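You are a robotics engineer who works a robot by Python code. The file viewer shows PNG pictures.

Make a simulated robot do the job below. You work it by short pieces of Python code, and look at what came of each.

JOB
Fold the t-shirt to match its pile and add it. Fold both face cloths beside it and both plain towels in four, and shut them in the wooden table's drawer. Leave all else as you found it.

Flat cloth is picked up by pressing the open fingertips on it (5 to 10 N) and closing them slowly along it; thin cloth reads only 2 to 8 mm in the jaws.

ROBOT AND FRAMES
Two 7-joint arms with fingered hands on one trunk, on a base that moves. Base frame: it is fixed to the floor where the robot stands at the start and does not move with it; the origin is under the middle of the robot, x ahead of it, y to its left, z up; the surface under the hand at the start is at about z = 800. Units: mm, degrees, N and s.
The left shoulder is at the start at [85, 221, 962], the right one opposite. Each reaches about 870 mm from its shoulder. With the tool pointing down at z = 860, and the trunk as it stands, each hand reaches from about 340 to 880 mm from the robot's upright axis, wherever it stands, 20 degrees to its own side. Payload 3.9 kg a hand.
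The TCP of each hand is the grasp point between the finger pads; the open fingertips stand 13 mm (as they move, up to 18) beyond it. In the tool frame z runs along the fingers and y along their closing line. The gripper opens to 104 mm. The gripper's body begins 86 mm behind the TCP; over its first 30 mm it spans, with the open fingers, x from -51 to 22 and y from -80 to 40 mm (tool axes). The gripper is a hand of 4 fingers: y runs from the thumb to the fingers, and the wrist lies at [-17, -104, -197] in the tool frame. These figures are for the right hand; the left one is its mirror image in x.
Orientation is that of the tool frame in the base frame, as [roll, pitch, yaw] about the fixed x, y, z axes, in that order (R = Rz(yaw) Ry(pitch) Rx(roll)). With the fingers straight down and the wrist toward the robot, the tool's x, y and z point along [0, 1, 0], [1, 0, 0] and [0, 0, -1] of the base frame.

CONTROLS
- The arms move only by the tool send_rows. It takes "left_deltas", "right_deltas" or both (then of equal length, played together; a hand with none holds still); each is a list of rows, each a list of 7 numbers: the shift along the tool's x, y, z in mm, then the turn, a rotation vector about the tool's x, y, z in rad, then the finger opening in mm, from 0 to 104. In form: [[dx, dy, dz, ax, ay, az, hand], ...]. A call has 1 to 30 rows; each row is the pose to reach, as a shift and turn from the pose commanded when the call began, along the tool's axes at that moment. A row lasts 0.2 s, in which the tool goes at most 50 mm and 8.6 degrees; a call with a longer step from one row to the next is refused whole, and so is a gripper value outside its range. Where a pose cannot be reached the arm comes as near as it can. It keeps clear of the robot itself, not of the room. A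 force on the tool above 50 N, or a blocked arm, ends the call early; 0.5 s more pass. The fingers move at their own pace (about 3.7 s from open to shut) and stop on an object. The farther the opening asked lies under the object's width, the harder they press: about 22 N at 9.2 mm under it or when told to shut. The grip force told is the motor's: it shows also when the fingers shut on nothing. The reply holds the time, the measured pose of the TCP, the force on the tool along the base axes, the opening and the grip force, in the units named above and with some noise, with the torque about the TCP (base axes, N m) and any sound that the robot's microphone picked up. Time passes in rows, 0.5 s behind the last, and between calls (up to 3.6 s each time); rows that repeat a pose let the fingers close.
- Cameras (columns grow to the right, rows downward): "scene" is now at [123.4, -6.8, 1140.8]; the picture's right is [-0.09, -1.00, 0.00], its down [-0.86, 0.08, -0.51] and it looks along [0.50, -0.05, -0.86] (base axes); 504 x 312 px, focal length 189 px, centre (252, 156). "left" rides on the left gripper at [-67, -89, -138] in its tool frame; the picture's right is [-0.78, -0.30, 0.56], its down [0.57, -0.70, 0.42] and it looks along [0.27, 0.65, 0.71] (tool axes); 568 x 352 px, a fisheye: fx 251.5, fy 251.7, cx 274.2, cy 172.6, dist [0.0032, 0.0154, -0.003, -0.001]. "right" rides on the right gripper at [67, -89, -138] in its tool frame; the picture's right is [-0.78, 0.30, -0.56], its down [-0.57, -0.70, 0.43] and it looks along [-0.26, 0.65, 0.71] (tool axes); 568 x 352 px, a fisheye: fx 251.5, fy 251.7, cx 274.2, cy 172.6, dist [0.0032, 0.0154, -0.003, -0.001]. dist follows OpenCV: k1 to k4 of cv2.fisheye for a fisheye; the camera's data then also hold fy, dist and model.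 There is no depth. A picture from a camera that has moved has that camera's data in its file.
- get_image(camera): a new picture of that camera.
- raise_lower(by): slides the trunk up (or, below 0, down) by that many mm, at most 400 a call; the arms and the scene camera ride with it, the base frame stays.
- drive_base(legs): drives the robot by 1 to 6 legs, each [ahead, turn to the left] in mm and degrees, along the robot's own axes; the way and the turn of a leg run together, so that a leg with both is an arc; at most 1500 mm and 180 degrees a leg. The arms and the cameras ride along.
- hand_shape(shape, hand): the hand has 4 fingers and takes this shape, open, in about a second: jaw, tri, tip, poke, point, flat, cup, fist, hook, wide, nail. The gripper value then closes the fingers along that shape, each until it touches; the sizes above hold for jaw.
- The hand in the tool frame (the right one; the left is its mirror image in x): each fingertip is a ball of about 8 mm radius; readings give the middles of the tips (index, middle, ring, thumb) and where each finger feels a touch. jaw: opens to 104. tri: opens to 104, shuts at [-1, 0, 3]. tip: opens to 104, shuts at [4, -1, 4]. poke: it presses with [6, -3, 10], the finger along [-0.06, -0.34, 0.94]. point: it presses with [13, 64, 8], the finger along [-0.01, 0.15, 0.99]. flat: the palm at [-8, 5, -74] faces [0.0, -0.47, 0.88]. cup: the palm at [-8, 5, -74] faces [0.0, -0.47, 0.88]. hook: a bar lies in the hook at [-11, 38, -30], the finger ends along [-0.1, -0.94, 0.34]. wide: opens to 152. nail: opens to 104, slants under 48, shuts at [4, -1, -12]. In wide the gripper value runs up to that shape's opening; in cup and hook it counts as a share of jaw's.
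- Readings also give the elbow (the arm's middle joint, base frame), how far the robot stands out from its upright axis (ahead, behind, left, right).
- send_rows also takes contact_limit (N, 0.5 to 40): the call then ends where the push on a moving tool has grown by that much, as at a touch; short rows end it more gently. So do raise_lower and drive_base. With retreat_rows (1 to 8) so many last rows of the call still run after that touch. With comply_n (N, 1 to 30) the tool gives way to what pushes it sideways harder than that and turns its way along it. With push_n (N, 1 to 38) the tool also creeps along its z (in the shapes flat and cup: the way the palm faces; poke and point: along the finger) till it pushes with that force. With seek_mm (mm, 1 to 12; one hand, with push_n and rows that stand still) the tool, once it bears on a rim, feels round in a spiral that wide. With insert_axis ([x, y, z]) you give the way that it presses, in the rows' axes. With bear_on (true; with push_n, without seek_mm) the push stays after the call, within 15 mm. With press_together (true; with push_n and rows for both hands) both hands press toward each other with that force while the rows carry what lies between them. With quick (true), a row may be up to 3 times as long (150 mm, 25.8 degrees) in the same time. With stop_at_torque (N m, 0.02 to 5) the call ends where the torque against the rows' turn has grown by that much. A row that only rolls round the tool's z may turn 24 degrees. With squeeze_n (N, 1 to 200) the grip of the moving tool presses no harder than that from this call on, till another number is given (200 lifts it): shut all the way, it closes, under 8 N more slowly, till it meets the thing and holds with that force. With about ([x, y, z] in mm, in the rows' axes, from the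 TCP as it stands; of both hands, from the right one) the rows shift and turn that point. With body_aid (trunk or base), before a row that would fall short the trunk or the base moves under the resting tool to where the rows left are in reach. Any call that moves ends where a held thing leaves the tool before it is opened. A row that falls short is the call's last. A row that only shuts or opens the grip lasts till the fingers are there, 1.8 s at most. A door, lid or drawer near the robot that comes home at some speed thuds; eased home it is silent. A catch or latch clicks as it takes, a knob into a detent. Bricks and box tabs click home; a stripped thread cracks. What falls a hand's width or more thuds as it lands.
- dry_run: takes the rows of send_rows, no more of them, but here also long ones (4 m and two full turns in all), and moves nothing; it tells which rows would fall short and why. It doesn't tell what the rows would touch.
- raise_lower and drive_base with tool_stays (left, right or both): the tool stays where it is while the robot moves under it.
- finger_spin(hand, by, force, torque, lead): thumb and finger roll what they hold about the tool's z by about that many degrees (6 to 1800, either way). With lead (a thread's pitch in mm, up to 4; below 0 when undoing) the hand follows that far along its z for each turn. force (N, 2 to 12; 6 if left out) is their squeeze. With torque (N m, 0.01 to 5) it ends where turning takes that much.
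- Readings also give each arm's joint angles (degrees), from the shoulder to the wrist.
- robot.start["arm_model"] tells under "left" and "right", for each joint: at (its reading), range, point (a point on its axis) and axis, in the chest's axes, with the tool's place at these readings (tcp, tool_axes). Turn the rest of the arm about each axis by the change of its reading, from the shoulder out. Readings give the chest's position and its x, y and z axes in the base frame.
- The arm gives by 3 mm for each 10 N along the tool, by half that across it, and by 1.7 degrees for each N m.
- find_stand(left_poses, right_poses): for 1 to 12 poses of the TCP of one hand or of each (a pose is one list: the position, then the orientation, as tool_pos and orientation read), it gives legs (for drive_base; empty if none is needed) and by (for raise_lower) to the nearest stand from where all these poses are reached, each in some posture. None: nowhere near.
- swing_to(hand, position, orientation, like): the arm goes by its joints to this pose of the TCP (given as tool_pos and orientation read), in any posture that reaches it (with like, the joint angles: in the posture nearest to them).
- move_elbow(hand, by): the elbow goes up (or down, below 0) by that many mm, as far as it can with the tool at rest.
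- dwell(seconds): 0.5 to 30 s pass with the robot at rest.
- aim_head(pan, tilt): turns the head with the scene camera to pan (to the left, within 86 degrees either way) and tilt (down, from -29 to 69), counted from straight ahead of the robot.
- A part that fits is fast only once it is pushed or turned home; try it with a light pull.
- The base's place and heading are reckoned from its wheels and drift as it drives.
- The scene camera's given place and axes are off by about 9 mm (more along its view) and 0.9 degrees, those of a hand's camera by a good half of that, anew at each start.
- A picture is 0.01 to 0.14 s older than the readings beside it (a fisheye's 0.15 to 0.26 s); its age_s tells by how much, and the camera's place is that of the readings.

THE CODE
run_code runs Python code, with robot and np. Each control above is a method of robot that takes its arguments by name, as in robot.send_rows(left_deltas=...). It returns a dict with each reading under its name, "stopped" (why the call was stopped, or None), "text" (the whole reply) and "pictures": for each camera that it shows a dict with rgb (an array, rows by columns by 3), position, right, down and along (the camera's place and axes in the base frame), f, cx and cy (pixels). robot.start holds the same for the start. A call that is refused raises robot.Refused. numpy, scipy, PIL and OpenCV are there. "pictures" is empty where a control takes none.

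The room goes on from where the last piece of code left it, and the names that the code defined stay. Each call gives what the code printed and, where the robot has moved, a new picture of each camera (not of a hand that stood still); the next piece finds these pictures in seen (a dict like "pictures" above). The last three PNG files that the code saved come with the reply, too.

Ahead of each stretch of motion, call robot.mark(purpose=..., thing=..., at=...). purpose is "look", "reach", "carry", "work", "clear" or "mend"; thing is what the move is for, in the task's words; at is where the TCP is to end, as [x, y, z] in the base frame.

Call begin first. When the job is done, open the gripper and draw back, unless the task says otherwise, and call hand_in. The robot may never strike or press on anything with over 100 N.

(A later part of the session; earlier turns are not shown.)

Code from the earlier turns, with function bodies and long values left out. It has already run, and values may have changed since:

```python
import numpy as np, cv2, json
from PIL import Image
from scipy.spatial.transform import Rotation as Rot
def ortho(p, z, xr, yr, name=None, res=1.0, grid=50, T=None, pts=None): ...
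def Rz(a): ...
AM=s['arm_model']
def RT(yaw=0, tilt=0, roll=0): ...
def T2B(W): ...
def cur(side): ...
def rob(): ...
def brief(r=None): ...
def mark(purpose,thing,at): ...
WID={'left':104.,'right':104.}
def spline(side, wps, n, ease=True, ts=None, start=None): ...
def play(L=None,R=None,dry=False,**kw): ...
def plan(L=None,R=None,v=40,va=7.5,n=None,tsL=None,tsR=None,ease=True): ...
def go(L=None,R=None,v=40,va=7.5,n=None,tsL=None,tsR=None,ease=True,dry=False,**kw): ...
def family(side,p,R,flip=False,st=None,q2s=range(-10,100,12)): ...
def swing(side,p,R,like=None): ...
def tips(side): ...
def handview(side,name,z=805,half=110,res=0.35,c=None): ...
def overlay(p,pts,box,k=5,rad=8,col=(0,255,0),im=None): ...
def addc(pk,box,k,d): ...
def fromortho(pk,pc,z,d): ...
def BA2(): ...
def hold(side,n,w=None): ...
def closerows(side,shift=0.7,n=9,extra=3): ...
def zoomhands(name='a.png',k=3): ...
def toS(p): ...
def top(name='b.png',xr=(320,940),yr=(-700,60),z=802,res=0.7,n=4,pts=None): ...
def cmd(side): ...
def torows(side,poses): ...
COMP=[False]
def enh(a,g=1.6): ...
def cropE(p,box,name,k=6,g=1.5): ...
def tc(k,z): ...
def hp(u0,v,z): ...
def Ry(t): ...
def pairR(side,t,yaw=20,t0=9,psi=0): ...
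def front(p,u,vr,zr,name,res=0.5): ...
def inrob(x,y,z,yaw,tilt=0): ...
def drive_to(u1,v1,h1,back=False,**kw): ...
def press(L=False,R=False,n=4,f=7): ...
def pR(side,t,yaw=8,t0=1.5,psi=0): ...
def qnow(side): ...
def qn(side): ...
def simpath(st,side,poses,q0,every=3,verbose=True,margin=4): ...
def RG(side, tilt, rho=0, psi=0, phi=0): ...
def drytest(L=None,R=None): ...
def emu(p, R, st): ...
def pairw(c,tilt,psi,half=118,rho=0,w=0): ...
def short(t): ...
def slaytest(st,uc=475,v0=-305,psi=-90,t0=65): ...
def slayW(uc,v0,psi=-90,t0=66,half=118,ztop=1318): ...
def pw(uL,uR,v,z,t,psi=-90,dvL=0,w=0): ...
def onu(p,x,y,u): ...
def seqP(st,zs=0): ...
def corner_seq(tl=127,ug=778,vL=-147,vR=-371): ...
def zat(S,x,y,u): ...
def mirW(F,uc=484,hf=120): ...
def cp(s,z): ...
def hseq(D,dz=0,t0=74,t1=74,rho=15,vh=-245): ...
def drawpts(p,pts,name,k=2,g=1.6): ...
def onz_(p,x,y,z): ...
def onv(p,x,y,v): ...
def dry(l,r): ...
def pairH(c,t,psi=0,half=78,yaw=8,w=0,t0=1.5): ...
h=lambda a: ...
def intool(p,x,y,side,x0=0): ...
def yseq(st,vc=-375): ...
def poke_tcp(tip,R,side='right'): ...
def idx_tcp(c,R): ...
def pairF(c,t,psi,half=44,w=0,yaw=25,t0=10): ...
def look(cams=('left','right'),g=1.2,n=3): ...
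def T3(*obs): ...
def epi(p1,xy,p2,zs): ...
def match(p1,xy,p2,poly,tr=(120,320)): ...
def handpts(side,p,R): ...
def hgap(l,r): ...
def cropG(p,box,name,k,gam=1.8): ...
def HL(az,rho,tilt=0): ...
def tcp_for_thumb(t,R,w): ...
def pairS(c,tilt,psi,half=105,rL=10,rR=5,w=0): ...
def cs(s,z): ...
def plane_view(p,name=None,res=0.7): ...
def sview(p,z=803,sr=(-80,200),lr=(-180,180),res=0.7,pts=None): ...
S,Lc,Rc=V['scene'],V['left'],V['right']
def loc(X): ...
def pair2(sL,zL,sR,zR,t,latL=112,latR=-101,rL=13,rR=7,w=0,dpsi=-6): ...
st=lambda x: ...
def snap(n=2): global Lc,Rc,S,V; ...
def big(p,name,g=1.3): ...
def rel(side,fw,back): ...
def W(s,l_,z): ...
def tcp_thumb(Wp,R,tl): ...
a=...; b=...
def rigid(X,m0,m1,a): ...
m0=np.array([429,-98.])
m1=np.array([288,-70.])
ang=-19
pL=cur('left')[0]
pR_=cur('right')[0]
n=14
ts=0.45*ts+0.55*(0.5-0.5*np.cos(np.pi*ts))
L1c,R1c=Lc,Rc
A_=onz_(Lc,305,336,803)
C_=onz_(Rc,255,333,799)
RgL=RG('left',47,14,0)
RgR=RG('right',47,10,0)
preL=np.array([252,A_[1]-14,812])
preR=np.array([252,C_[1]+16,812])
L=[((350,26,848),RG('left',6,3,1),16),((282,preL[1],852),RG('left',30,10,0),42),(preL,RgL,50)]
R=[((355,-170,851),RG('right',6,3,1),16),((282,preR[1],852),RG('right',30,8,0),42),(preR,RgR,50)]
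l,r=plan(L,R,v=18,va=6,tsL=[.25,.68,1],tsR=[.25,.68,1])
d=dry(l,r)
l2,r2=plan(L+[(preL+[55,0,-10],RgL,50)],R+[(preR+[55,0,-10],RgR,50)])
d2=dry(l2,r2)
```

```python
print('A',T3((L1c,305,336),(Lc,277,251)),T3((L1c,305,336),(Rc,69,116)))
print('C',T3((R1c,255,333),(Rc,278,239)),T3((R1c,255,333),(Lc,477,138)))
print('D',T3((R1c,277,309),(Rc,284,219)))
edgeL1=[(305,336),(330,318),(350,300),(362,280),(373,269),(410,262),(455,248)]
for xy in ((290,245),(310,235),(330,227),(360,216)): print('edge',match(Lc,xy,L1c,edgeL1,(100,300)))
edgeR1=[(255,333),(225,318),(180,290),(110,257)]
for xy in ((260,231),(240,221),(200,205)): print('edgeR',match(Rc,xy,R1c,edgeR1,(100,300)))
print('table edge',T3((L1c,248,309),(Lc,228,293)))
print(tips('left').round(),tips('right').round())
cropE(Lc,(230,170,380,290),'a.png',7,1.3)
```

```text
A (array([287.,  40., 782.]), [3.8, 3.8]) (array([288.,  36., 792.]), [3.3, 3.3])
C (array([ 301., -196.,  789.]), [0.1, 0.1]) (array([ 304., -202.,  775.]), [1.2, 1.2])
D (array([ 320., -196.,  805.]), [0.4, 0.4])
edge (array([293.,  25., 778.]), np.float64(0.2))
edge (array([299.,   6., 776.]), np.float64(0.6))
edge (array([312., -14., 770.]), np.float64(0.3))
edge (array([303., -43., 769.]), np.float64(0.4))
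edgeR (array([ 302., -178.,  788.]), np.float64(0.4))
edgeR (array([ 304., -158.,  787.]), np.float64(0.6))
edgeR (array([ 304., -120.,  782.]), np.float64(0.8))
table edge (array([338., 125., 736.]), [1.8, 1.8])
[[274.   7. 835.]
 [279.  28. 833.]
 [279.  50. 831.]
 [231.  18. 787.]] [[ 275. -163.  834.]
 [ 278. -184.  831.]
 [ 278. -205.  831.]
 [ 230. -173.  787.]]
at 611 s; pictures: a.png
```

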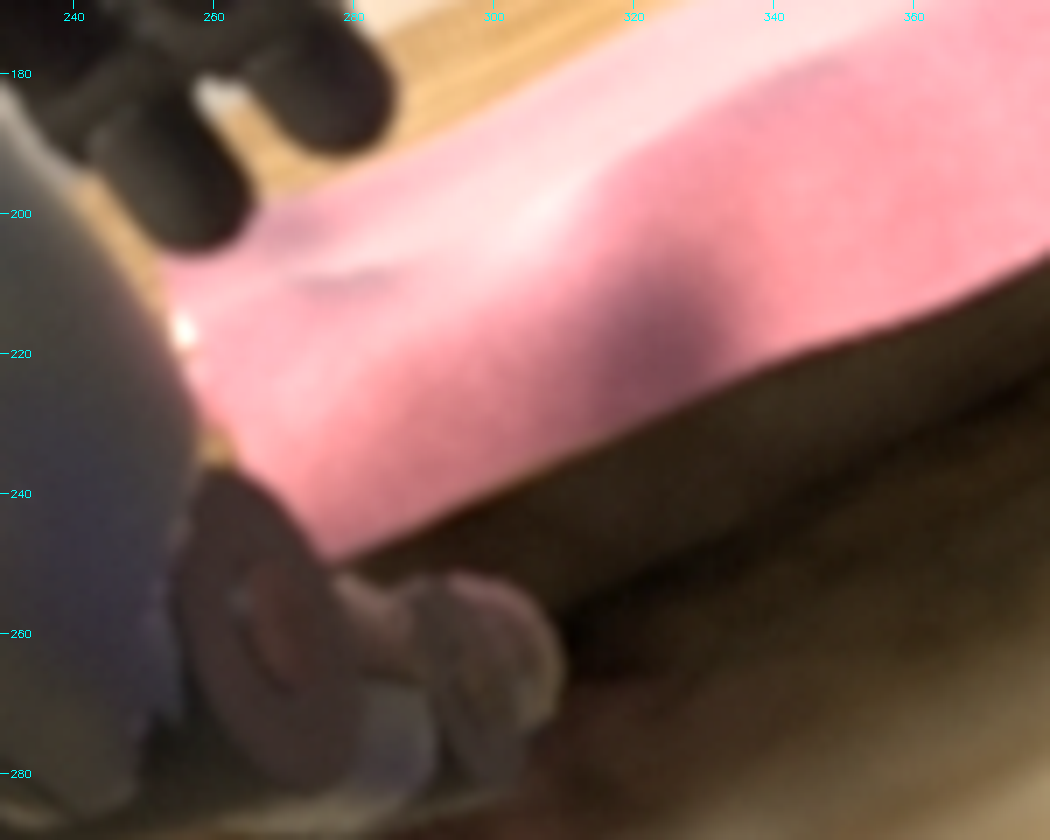

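```python
def thumb_tcp(t,R,w): return np.array(t,float)+(w/2+8.5)*R[:,1]-3*R[:,2]
def scoop(u,v,zlow,ztop,R,w=46):
    return [(thumb_tcp((u-32,v,zlow),R,w),R,w),(thumb_tcp((u-3,v,zlow+1),R,w),R,w),(thumb_tcp((u,v,ztop-12),R,34),R,34),(thumb_tcp((u,v,ztop),R,18),R,18)]
L=scoop(299,29,759,803,RgL); R=scoop(310,-182,768,806,RgR)
l,r=plan(L,R,n=16,v=14,tsL=[.32,.52,.8,1],tsR=[.32,.52,.8,1])
l+=spline('left',[(thumb_tcp((299,29,804),RgL,1),RgL,0)],4,False,None,start=l[-1]); r+=spline('right',[(thumb_tcp((310,-182,807),RgR,1),RgR,0)],4,False,None,start=r[-1])
l+=[l[-1]]*2; r+=[r[-1]]*2
d=dry(l,r); print(len(l),d)
if d.startswith('every'):
    mark('reach','face cloths',l[-1][0]); play(l,r); brief(); snap(); big(Lc,'a.png'); big(Rc,'b.png')
```

```text
23 every row is in reach
STOPPED stopped in row 6 (right hand): the arm was blocked (forearm on something outside); the commanded pose is now the measured one
t 613.9 stopped stopped in row 6 (right hand): the arm was blocked (forearm on something outside); the commanded pose is now the measured one rob [-155.6 -101.5   10.6 1201.5]
  l [273.5  29.4 789.5] z [0.71, -0.24, -0.66] yaw 0.1 F [-0.1, 0.1, -0.4] w 27.8 g 4.4 q [-11, 38, -43, 100, -112, -27, 147] elb [-194.  281.  963.]
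  r [ 285.9 -179.1  815.7] z [0.72, 0.18, -0.67] yaw -0.9 F [1.7, -0.3, -0.5] w 40.3 g 5.2 q [-24, 39, -40, 110, -94, -46, 126] elb [-117. -489.  981.]
   | left joints allow a turn about the tool's z of: [180.0, -70.0]
   | right joints allow a turn about the tool's z of: [80.0, -340.0]
   | the right forearm leant on something, up to 57 N
   | hardest press of base, trunk or arm so far: 56 N
   | stops so far: 1
   | stopped in row 6 (right hand): the arm was blocked (forearm on something outside); the commanded pose is now the measured one
at 614 s; hardest press of base, trunk or arm so far: 56 N; pictures: scene, right, left, a.png, b.png
```

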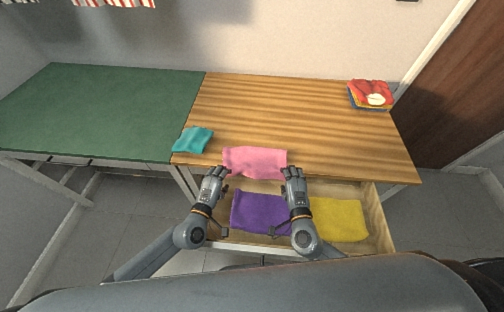

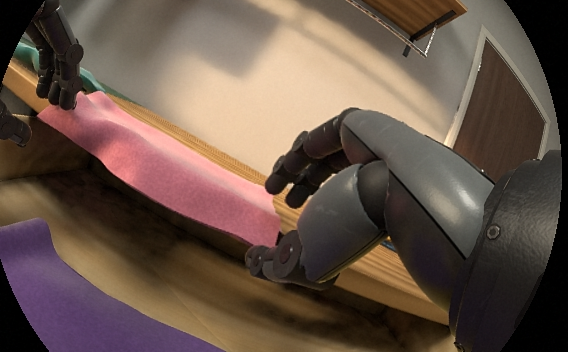

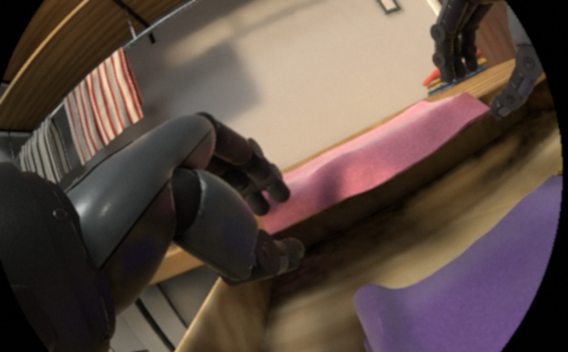

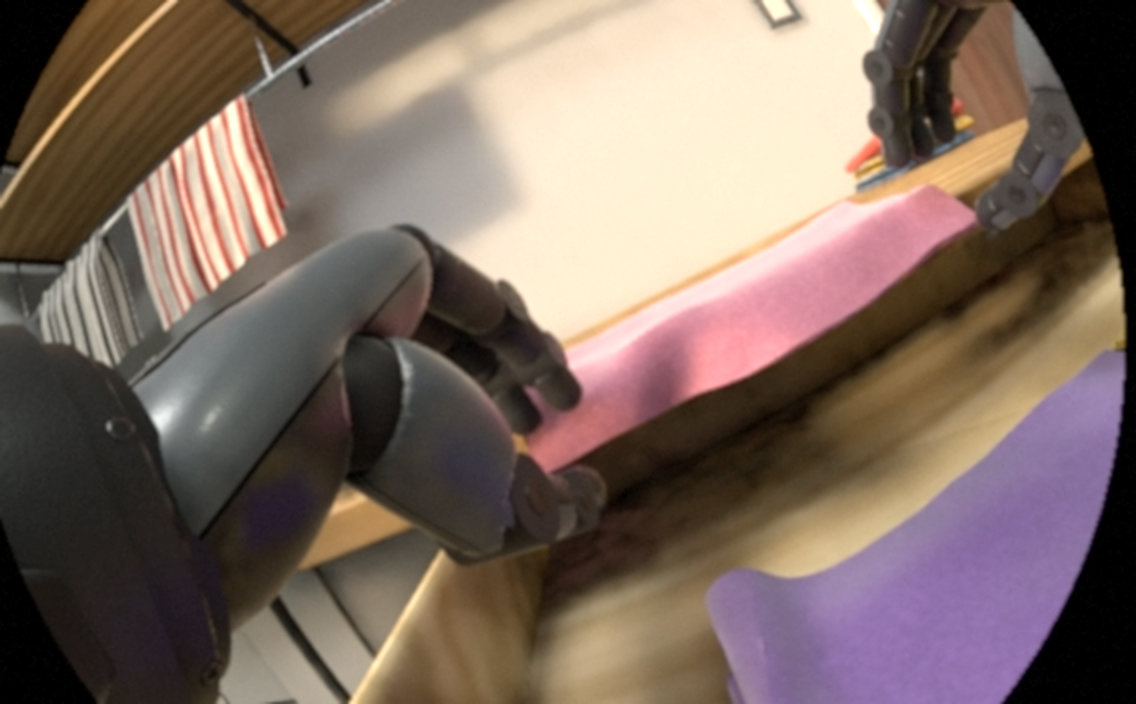

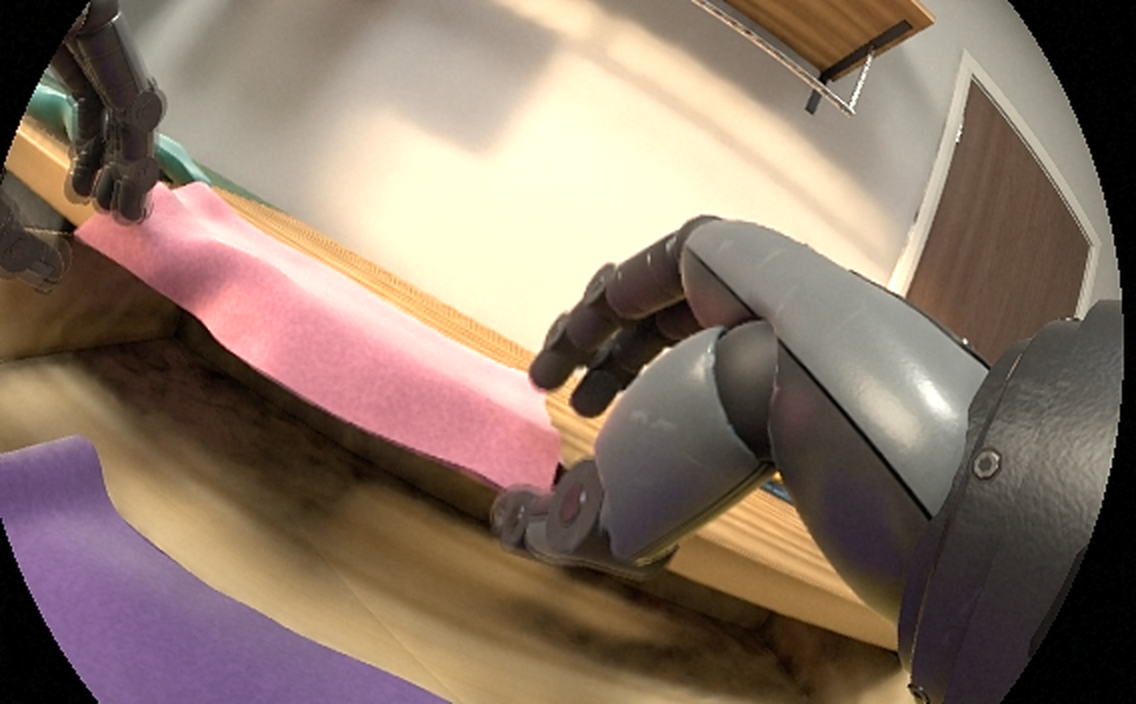

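```python
def armgeo(side,q,st=None):
    u0,v0,hd,zc=rob() if st is None else st
    m=AM[side]; R=np.eye(3); t=np.zeros(3); pts=[];ax=[]
    for i in range(7):
        p=np.array(m['point'][i]); a=np.array(m['axis'][i]); a=a/np.linalg.norm(a)
        pts.append(R@p+t); ax.append(R@a)
        Ri=Rot.from_rotvec(a*np.radians(q[i]-m['at'][i])).as_matrix(); t=R@(p-Ri@p)+t; R=R@Ri
    return np.array(pts)@Rz(hd).T+[u0,v0,zc], np.array(ax)@Rz(hd).T
for sd in ('left','right'):
    P,A=armgeo(sd,qn(sd)); print(sd,'wrist',P[5].round(),'axis6',A[5].round(2),'elbow',P[3].round())
P,A=armgeo('right',[5,31,-38,118,-5,-78,58]); print('ref right',P[5].round(),A[5].round(2))
P,A=armgeo('left',[22,27,-52,107,3,-72,54]); print('ref left',P[5].round(),A[5].round(2))
print([x[0].round() for x in r[3:6]],[x[0].round() for x in l[3:6]])
snap(3); cropE(S,(130,150,420,290),'a.png',4,1.2); ortho(S,767,(0,400),(-560,200),'b.png',T=T2B,res=0.7)
```

```text
left wrist [ 67.  96. 840.] axis6 [ 0.1  0.7 -0.7] elbow [-193.  283.  963.]
right wrist [  77. -226.  868.] axis6 [0.  0.5 0.9] elbow [-114. -486.  981.]
ref right [ 260. -180. 1015.] [ 0.7 -0.5  0.5]
ref left [ 254.   40. 1009.] [-0.6 -0.6 -0.5]
[array([ 277., -180.,  797.]), array([ 286., -182.,  794.]), array([ 296., -183.,  793.])] [array([269.,  27., 791.]), array([277.,  29., 786.]), array([285.,  30., 784.])]
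at 614 s; hardest press of base, trunk or arm so far: 56 N; pictures: a.png, b.png
```

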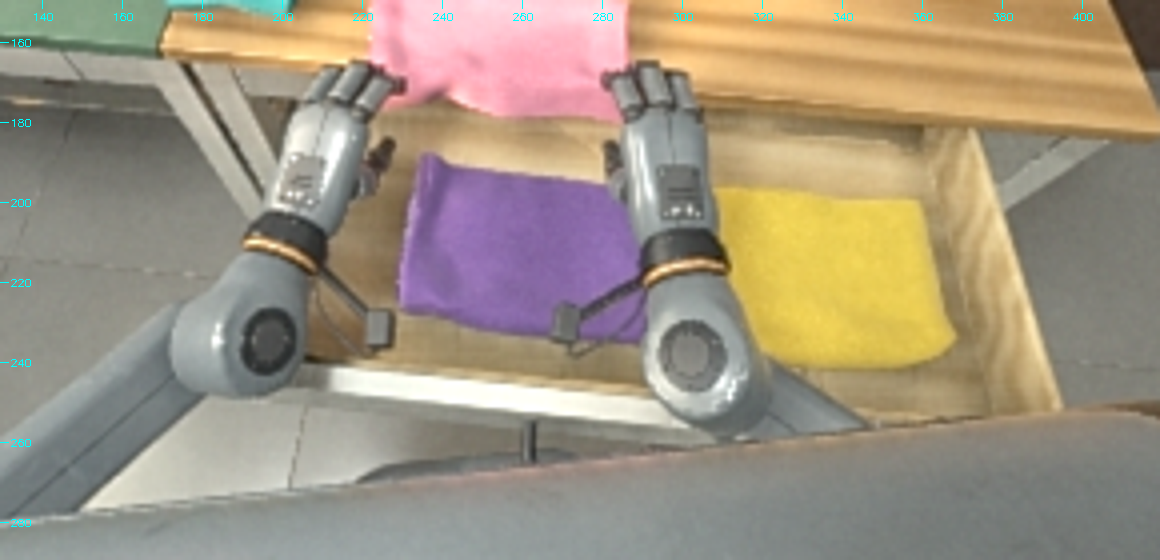

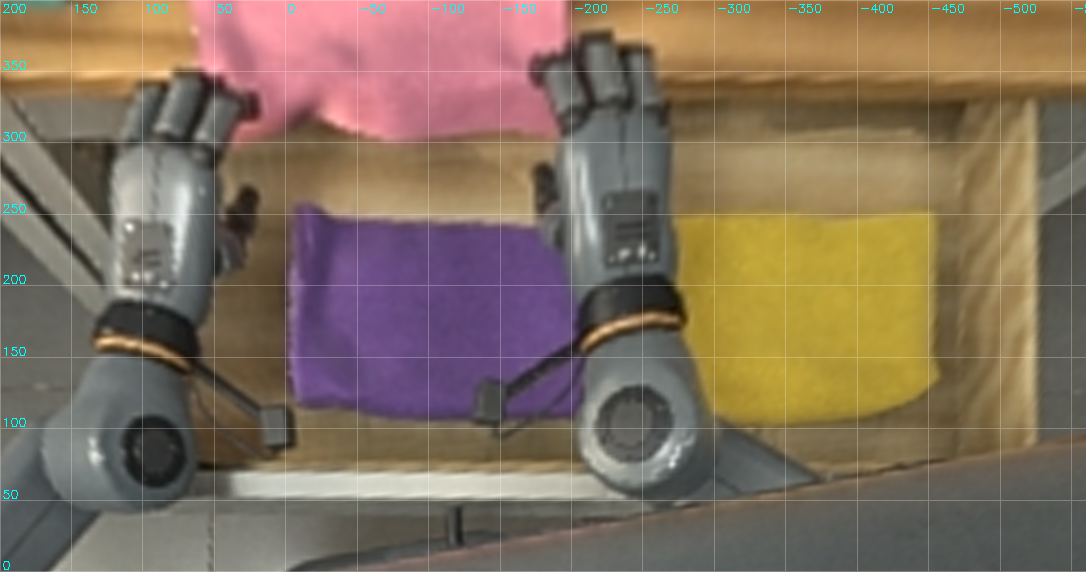

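```python
def wristp(side,p,R): return p+R@np.array([-17 if side=='right' else 17,-104,-197.])
def lowest(side,poses): return round(min(wristp(side,p,R)[2] for p,R,_ in poses)-107)
RgL=RG('left',32,8,0); RgR=RG('right',32,6,0)
def scoop(u,v,zlow,ztop,R):
    return [(thumb_tcp((u-34,v,zlow+16),R,80),R,80),(thumb_tcp((u-20,v,zlow+2),R,92),R,92),(thumb_tcp((u-2,v,zlow),R,94),R,94),(thumb_tcp((u,v,ztop-8),R,60),R,60),(thumb_tcp((u,v,ztop),R,24),R,24)]
L=scoop(297,29,762,805,RgL); R=scoop(309,-182,770,807,RgR)
WID['left']=28; WID['right']=40
l,r=plan(L[:3],R[:3],n=14,v=12,va=4,tsL=[.6,.8,1],tsR=[.6,.8,1])
print(drytest(l,r)); print(lowest('left',l),lowest('right',r),[round(wristp('left',p,R_)[2]) for p,R_,_ in l])
for sd,ps in (('left',l),('right',r)):
    print(sd,[( (p+R_[:,1]*(w/2+8)+3*R_[:,2])[[0,2]].round().tolist()) for p,R_,w in ps[::2]+ps[-1:]])
```

```text
every row is in reach
left fingertips at the last pose, as now bent (base frame): [[308.0, 140.0, 806.0], [302.0, 159.0, 805.0], [294.0, 178.0, 805.0], [258.0, 129.0, 775.0]]
right fingertips at the last pose, as now bent (base frame): [[393.0, -33.0, 816.0], [402.0, -52.0, 814.0], [409.0, -72.0, 816.0], [348.0, -62.0, 784.0]]
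740 765 [847, 856, 866, 876, 886, 896, 905, 914, 911, 905, 903, 903, 902, 902]
left [[293.0, 808.0], [300.0, 817.0], [314.0, 825.0], [334.0, 828.0], [354.0, 827.0], [373.0, 821.0], [385.0, 821.0], [389.0, 821.0]]
right [[309.0, 835.0], [316.0, 836.0], [329.0, 837.0], [346.0, 838.0], [366.0, 834.0], [385.0, 829.0], [397.0, 829.0], [401.0, 829.0]]
at 614 s; hardest press of base, trunk or arm so far: 56 N; pictures: scene
```

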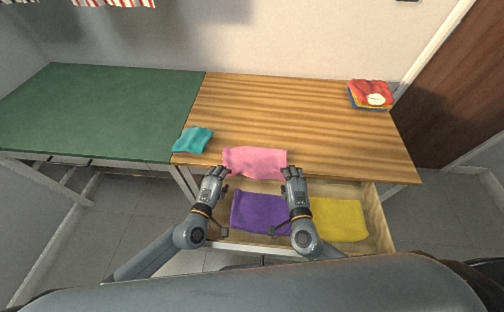

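```python
L=[(thumb_tcp((264,29,784),RgL,78),RgL,78),(thumb_tcp((278,29,770),RgL,94),RgL,94),(thumb_tcp((293,29,767),RgL,100),RgL,100)]
R=[(thumb_tcp((276,-182,788),RgR,80),RgR,80),(thumb_tcp((291,-182,774),RgR,92),RgR,92),(thumb_tcp((307,-182,771),RgR,98),RgR,98)]
l,r=plan(L,R,n=16,v=12,va=4,tsL=[.62,.82,1],tsR=[.62,.82,1],ease=False)
print(dry(l,r),[round(wristp('left',p,R_)[2]) for p,R_,_ in l],[round(wristp('right',p,R_)[2]) for p,R_,_ in r])
mark('mend','face cloths',l[-1][0]); play(l,r); brief(); print(tips('left').round(),tips('right').round()); snap(); big(Lc,'a.png'); big(Rc,'b.png')
```

```text
every row is in reach [852, 863, 872, 881, 889, 896, 903, 909, 915, 920, 918, 913, 910, 910, 909, 909] [875, 881, 887, 892, 898, 904, 910, 915, 921, 926, 923, 918, 915, 914, 914, 914]
t 618.1 stopped None rob [-155.6 -101.5   10.6 1201.6]
  l [340.9  29.  799.4] z [0.53, -0.14, -0.84] yaw -0.1 F [-0.4, 0.2, -0.3] w 95.1 g 0.0 q [-6, 24, -42, 103, -47, -28, 73] elb [-158.  223.  929.]
  r [ 354.7 -182.4  804.1] z [0.53, 0.1, -0.84] yaw -0.0 F [1.3, -0.6, -0.4] w 94.7 g 0.1 q [-16, 31, -36, 111, -57, -42, 89] elb [ -88. -451.  950.]
   | left joints allow a turn about the tool's z of: [310.0, -50.0]
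   | right joints allow a turn about the tool's z of: [70.0, -350.0]
   | hardest press of base, trunk or arm so far: 56 N
   | stops so far: 1
[[388.  17. 825.]
 [393.  40. 826.]
 [393.  63. 825.]
 [293.  28. 767.]] [[ 403. -170.  831.]
 [ 406. -193.  830.]
 [ 406. -218.  831.]
 [ 307. -182.  772.]]
at 618 s; hardest press of base, trunk or arm so far: 56 N; pictures: scene, right, left, a.png, b.png
```

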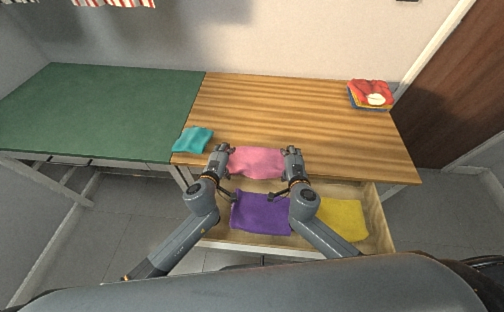

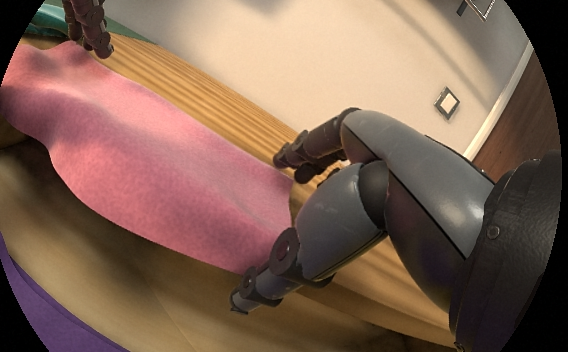

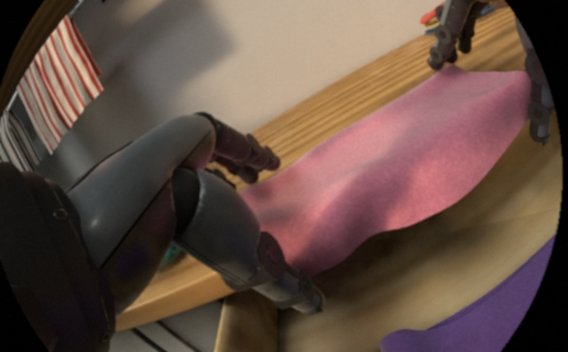

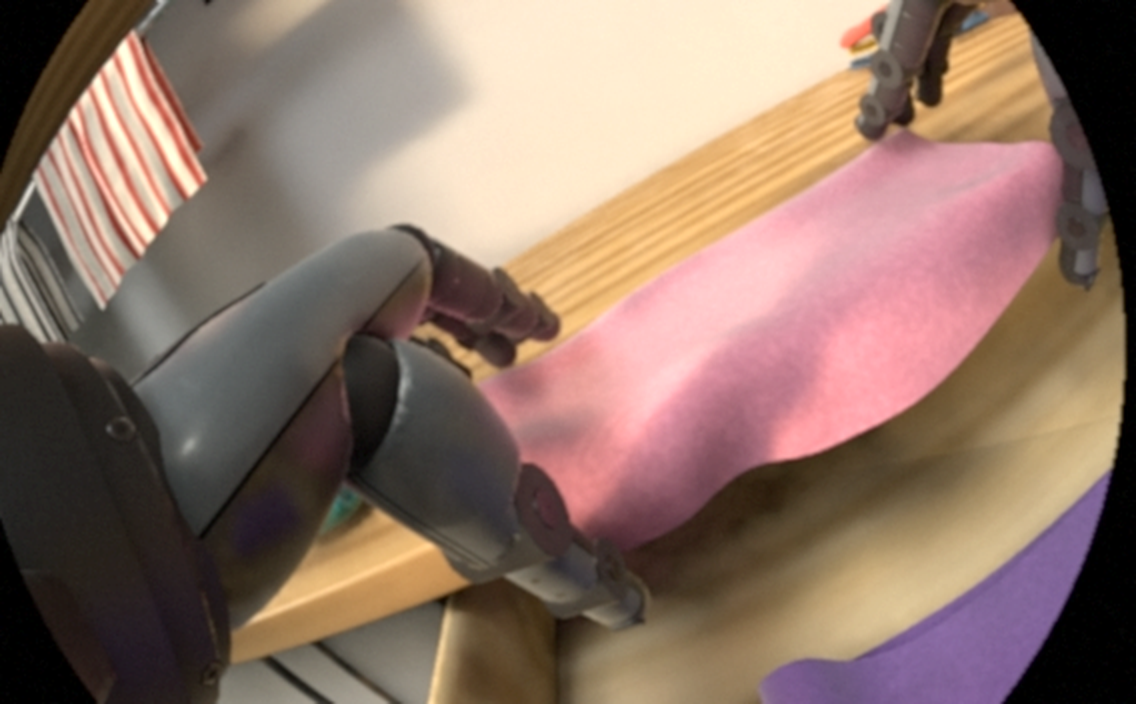

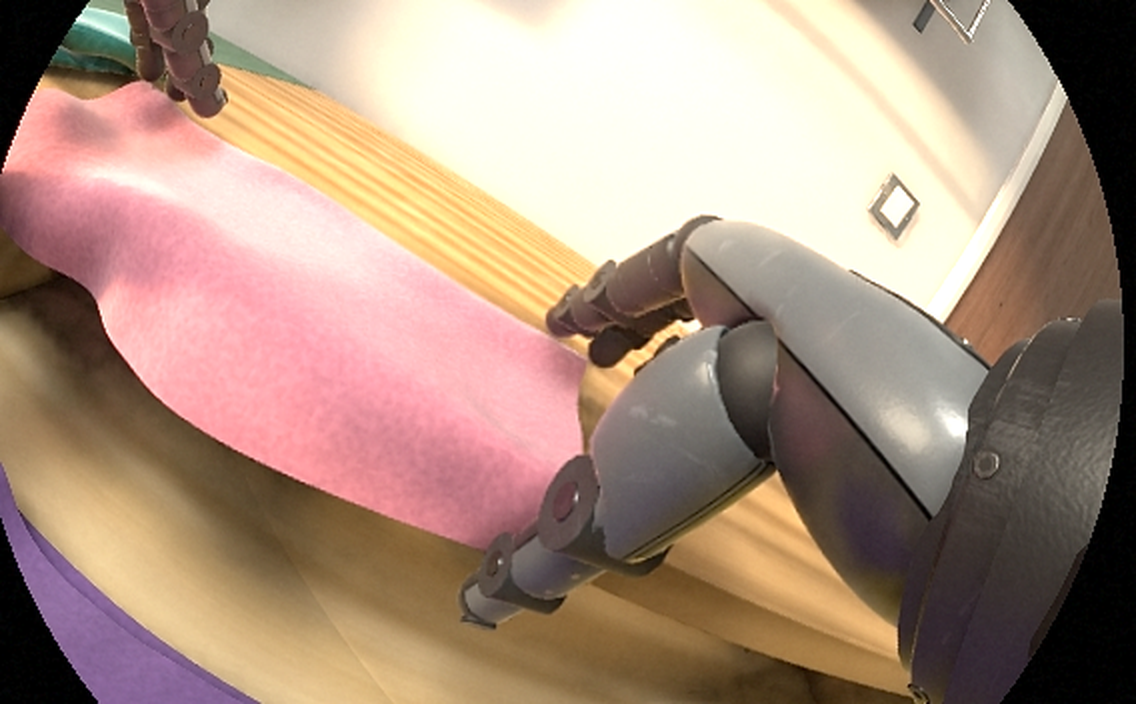

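```python
def rise(u0,u1,v,z0,z1,R,w0):
    out=[]
    for w in np.r_[np.linspace(w0,0,19)[1:],0,0]:
        k=1-w/w0; z=z0+(z1-z0)*np.interp(k,[0,.27,.58,1],[0,.52,.87,1]); u=u0+(u1-u0)*min(1,k*2)
        out.append((thumb_tcp((u,v,z),R,w),R,w))
    return out
l=rise(293,298,29,767,806,RgL,97); r=rise(307,311,-182,772,809,RgR,96)
print(dry(l,r),lowest('left',l),lowest('right',r))
mark('reach','face cloths',l[-1][0]); play(l,r); brief(); snap(); big(Lc,'a.png'); big(Rc,'b.png')
```

```text
every row is in reach 804 810
t 622.5 stopped None rob [-155.6 -101.5   10.6 1201.4]
  l [303.7  29.5 813.4] z [0.52, -0.14, -0.84] yaw 0.4 F [-0.2, 0.2, -0.1] w 0.0 g 22.2 q [-12, 27, -44, 111, -48, -30, 73] elb [-190.  233.  937.]
  r [ 316.2 -182.6  817.2] z [0.52, 0.11, -0.85] yaw -0.0 F [0.7, -0.6, 1.4] w 0.0 g 22.0 q [-22, 33, -38, 117, -59, -44, 89] elb [-115. -462.  962.]
   | left_mean force: [-0.23, 0.08, -0.1]
   | right_mean force: [1.82, -0.72, 1.88]
   | left joints allow a turn about the tool's z of: [290.0, -50.0]
   | right joints allow a turn about the tool's z of: [60.0, -280.0]
   | hardest press of base, trunk or arm so far: 56 N
   | stops so far: 1
at 623 s; hardest press of base, trunk or arm so far: 56 N; pictures: scene, right, left, a.png, b.png
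```

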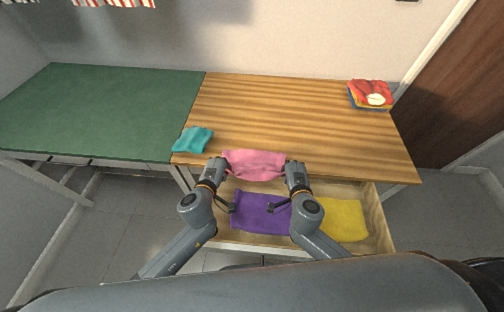

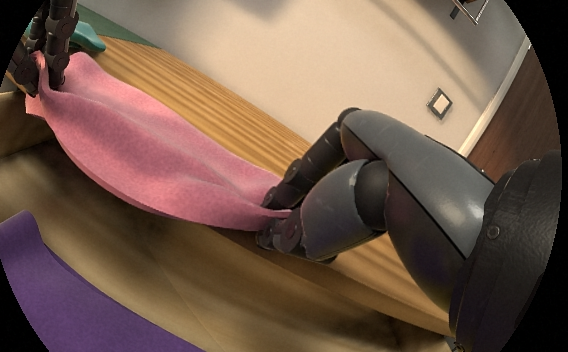

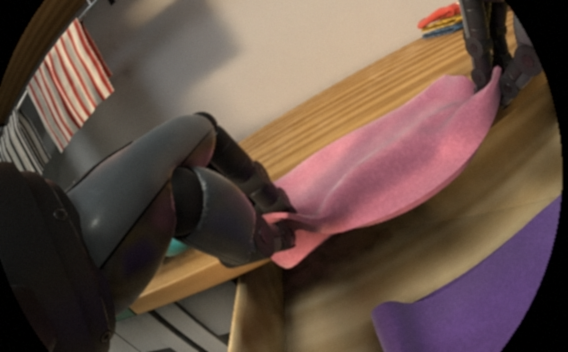

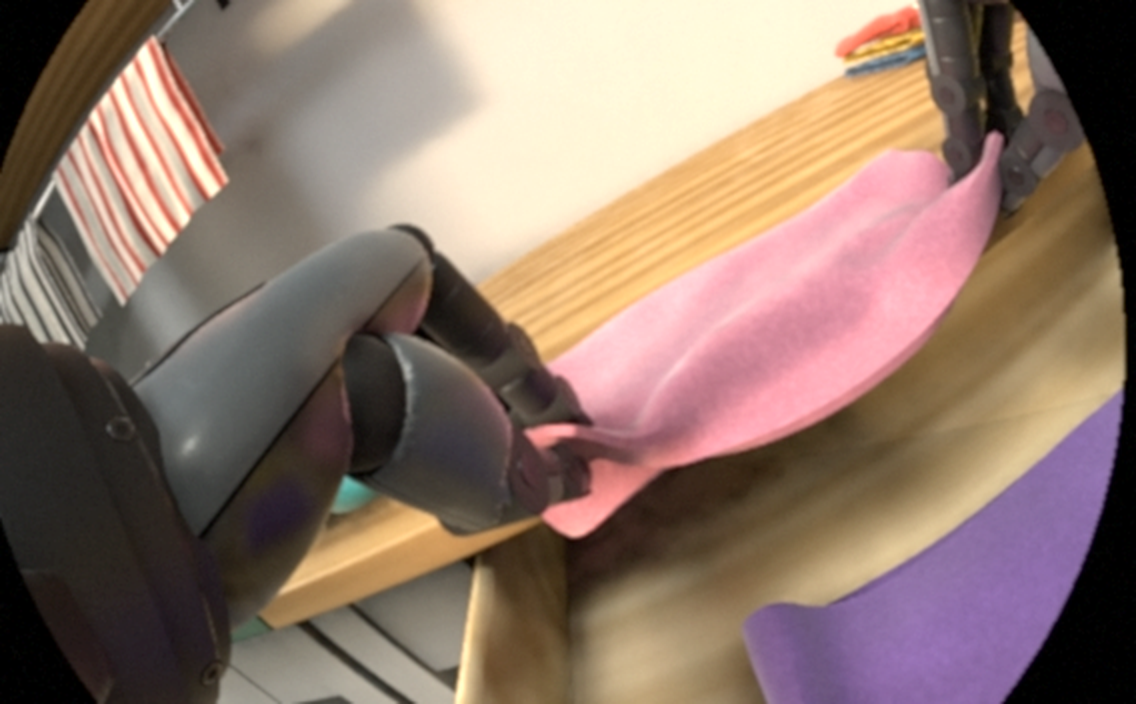

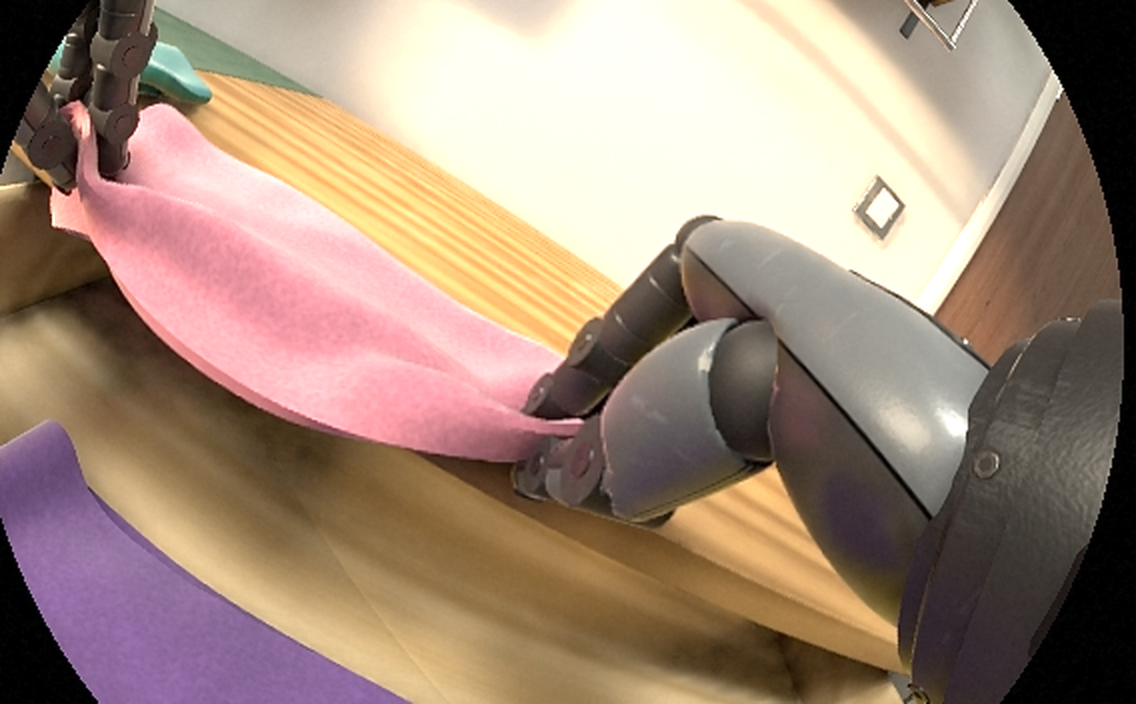

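```python
ws=[pairS((372,-79,893),22,3,107,10,7),pairS((405,-100,1000),15,18,108,12,8),pairS(cs(12,1040),14,29,109,13,8),pairS(cs(55,1022),12,30,109,13,8),pairS(cs(100,980),12,30,109,13,8),pairS(cs(150,935),13,30,109,13,8)]
l,r=plan([w[0] for w in ws],[w[1] for w in ws],v=22,va=5)
d=dry(l,r); print(len(l),d,min(hgap(l,r)))
if d.startswith('every'):
    mark('work','face cloths',ws[-1][0][0]); play(l,r); brief(); snap(); big(Lc,'a.png'); big(Rc,'b.png')
    Image.fromarray(enh(np.hstack([sview(Lc,sr=(-30,250)),sview(Rc,sr=(-30,250))]),1.3)).save('c.png')
```

```text
31 every row is in reach 113
t 630.0 stopped None rob [-155.6 -101.5   10.6 1201.8]
  l [507.6  49.  935.2] z [0.31, -0.09, -0.95] yaw 30.0 F [-0.3, 0.1, -0.7] w 0.0 g 21.6 q [38, 16, -41, 89, -6, -76, 75] elb [ 68. 201. 992.]
  r [ 617.6 -139.5  934.8] z [0.13, 0.23, -0.96] yaw 29.8 F [1.0, -1.0, -0.7] w 0.0 g 21.8 q [45, 38, -34, 77, 52, -48, 13] elb [ 198. -403. 1063.]
   | left joints allow a turn about the tool's z of: [160.0, -100.0]
   | right joints allow a turn about the tool's z of: [110.0, -50.0]
   | hardest press of base, trunk or arm so far: 56 N
   | stops so far: 1
at 630 s; hardest press of base, trunk or arm so far: 56 N; pictures: scene, right, left, a.png, b.png, c.png
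```

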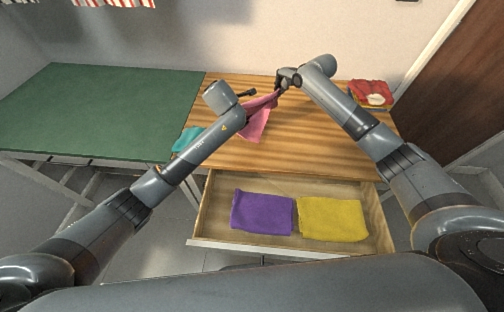

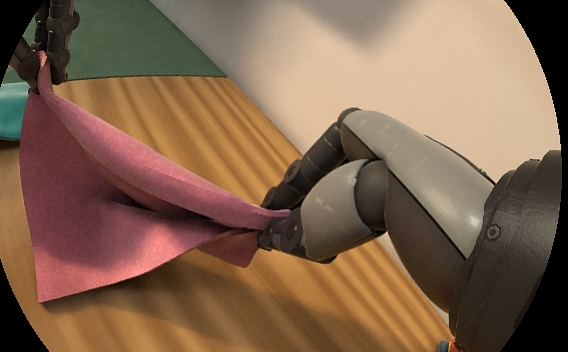

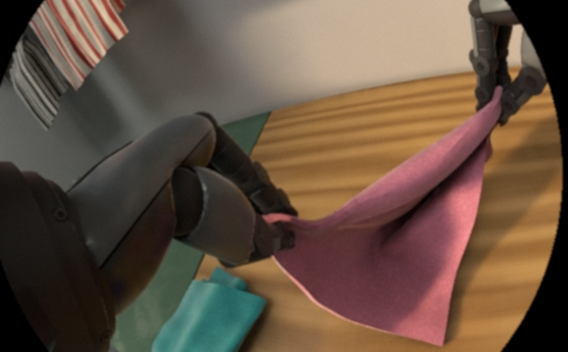

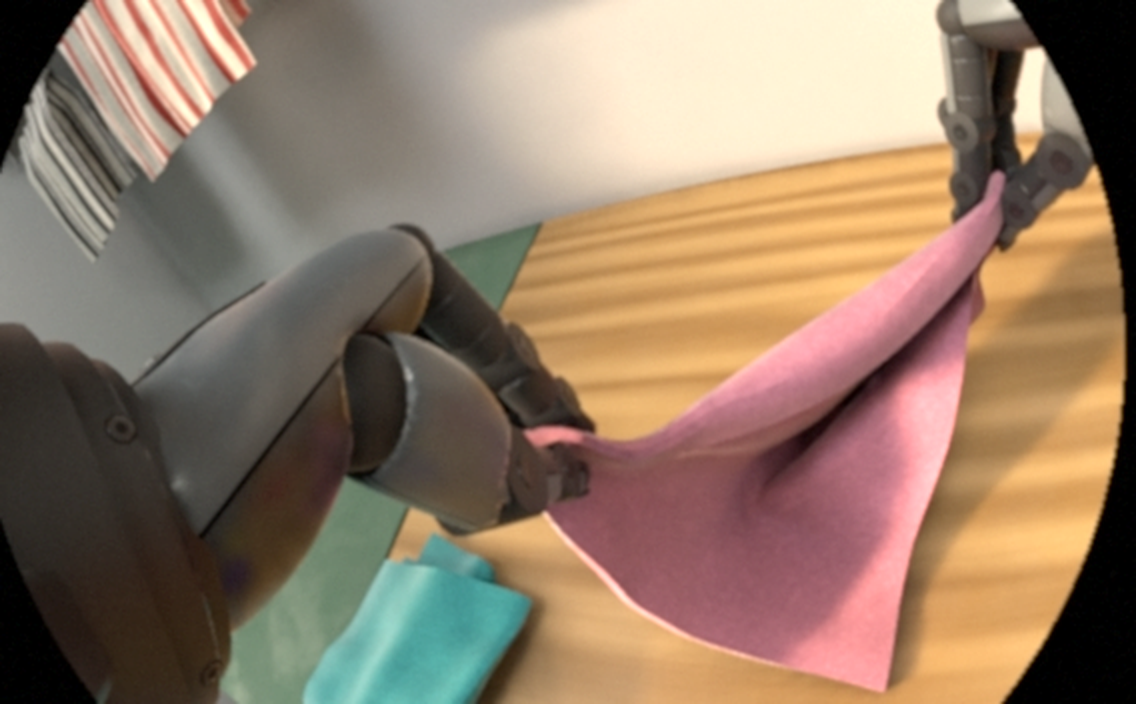

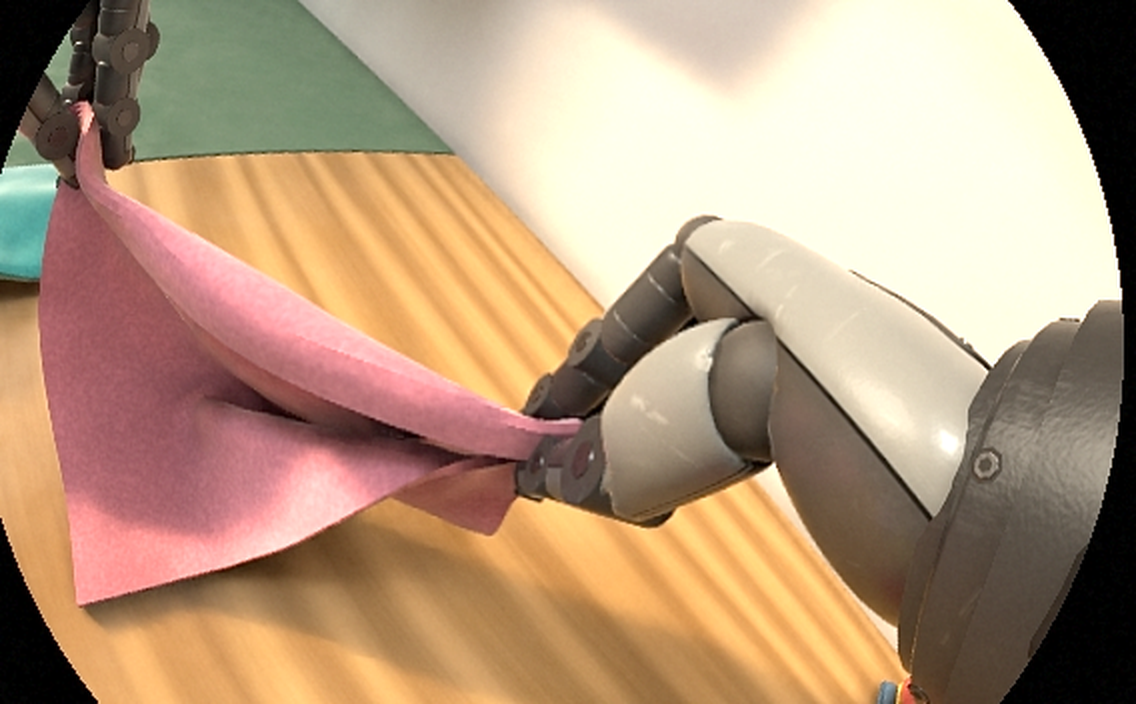

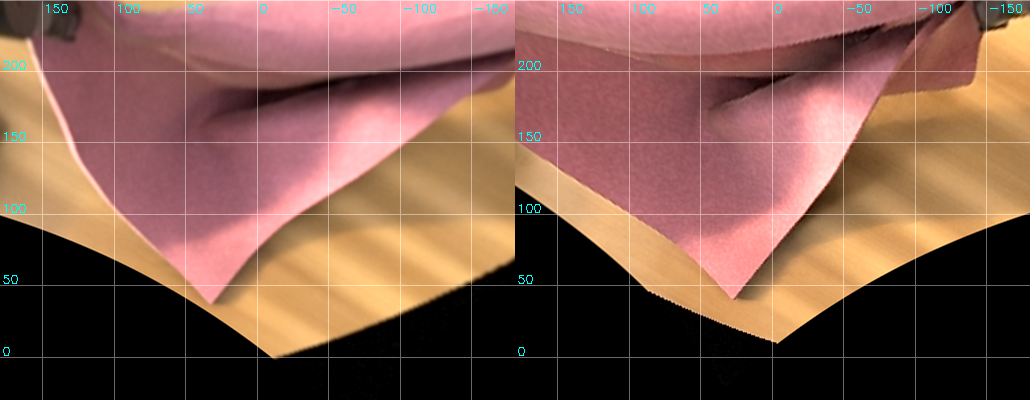

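```python
ws=[pair2(158,925,152,925,13,65,-153,dpsi=0),pair2(160,915,148,912,15,22,-195,dpsi=-2)]
l1,r1=plan([w[0] for w in ws],[w[1] for w in ws],v=16,va=5)
w3=pair2(108,866,96,862,27,18,-199,dpsi=-3)
l=l1+spline('left',[w3[0]],7,True,None,start=l1[-1]); r=r1+spline('right',[w3[1]],7,True,None,start=r1[-1])
d=dry(l,r); print(len(l),d)
if d.startswith('every'):
    mark('work','face cloths',w3[0][0]); play(l,r); brief(); snap(); big(Lc,'a.png'); big(Rc,'b.png')
    Image.fromarray(enh(np.hstack([sview(Lc,sr=(-30,250),lr=(-270,90)),sview(Rc,sr=(-30,250),lr=(-270,90))]),1.3)).save('c.png')
```

```text
15 every row is in reach
t 633.8 stopped None rob [-155.6 -101.5   10.6 1201.2]
  l [516.5 -50.3 865.3] z [0.49, 0.0, -0.87] yaw 27.0 F [-0.4, 0.2, -0.4] w 0.0 g 21.5 q [42, 10, -63, 71, -24, -67, 100] elb [ 83. 163. 996.]
  r [ 613.7 -245.1  862.1] z [0.34, 0.31, -0.89] yaw 27.2 F [1.3, -0.8, 0.0] w 0.0 g 22.1 q [27, 43, -26, 79, 59, -25, -4] elb [ 133. -456. 1022.]
   | left joints allow a turn about the tool's z of: [160.0, -50.0]
   | right joints allow a turn about the tool's z of: [70.0, 0.0]
   | hardest press of base, trunk or arm so far: 56 N
   | stops so far: 1
at 634 s; hardest press of base, trunk or arm so far: 56 N; pictures: scene, right, left, a.png, b.png, c.png
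```

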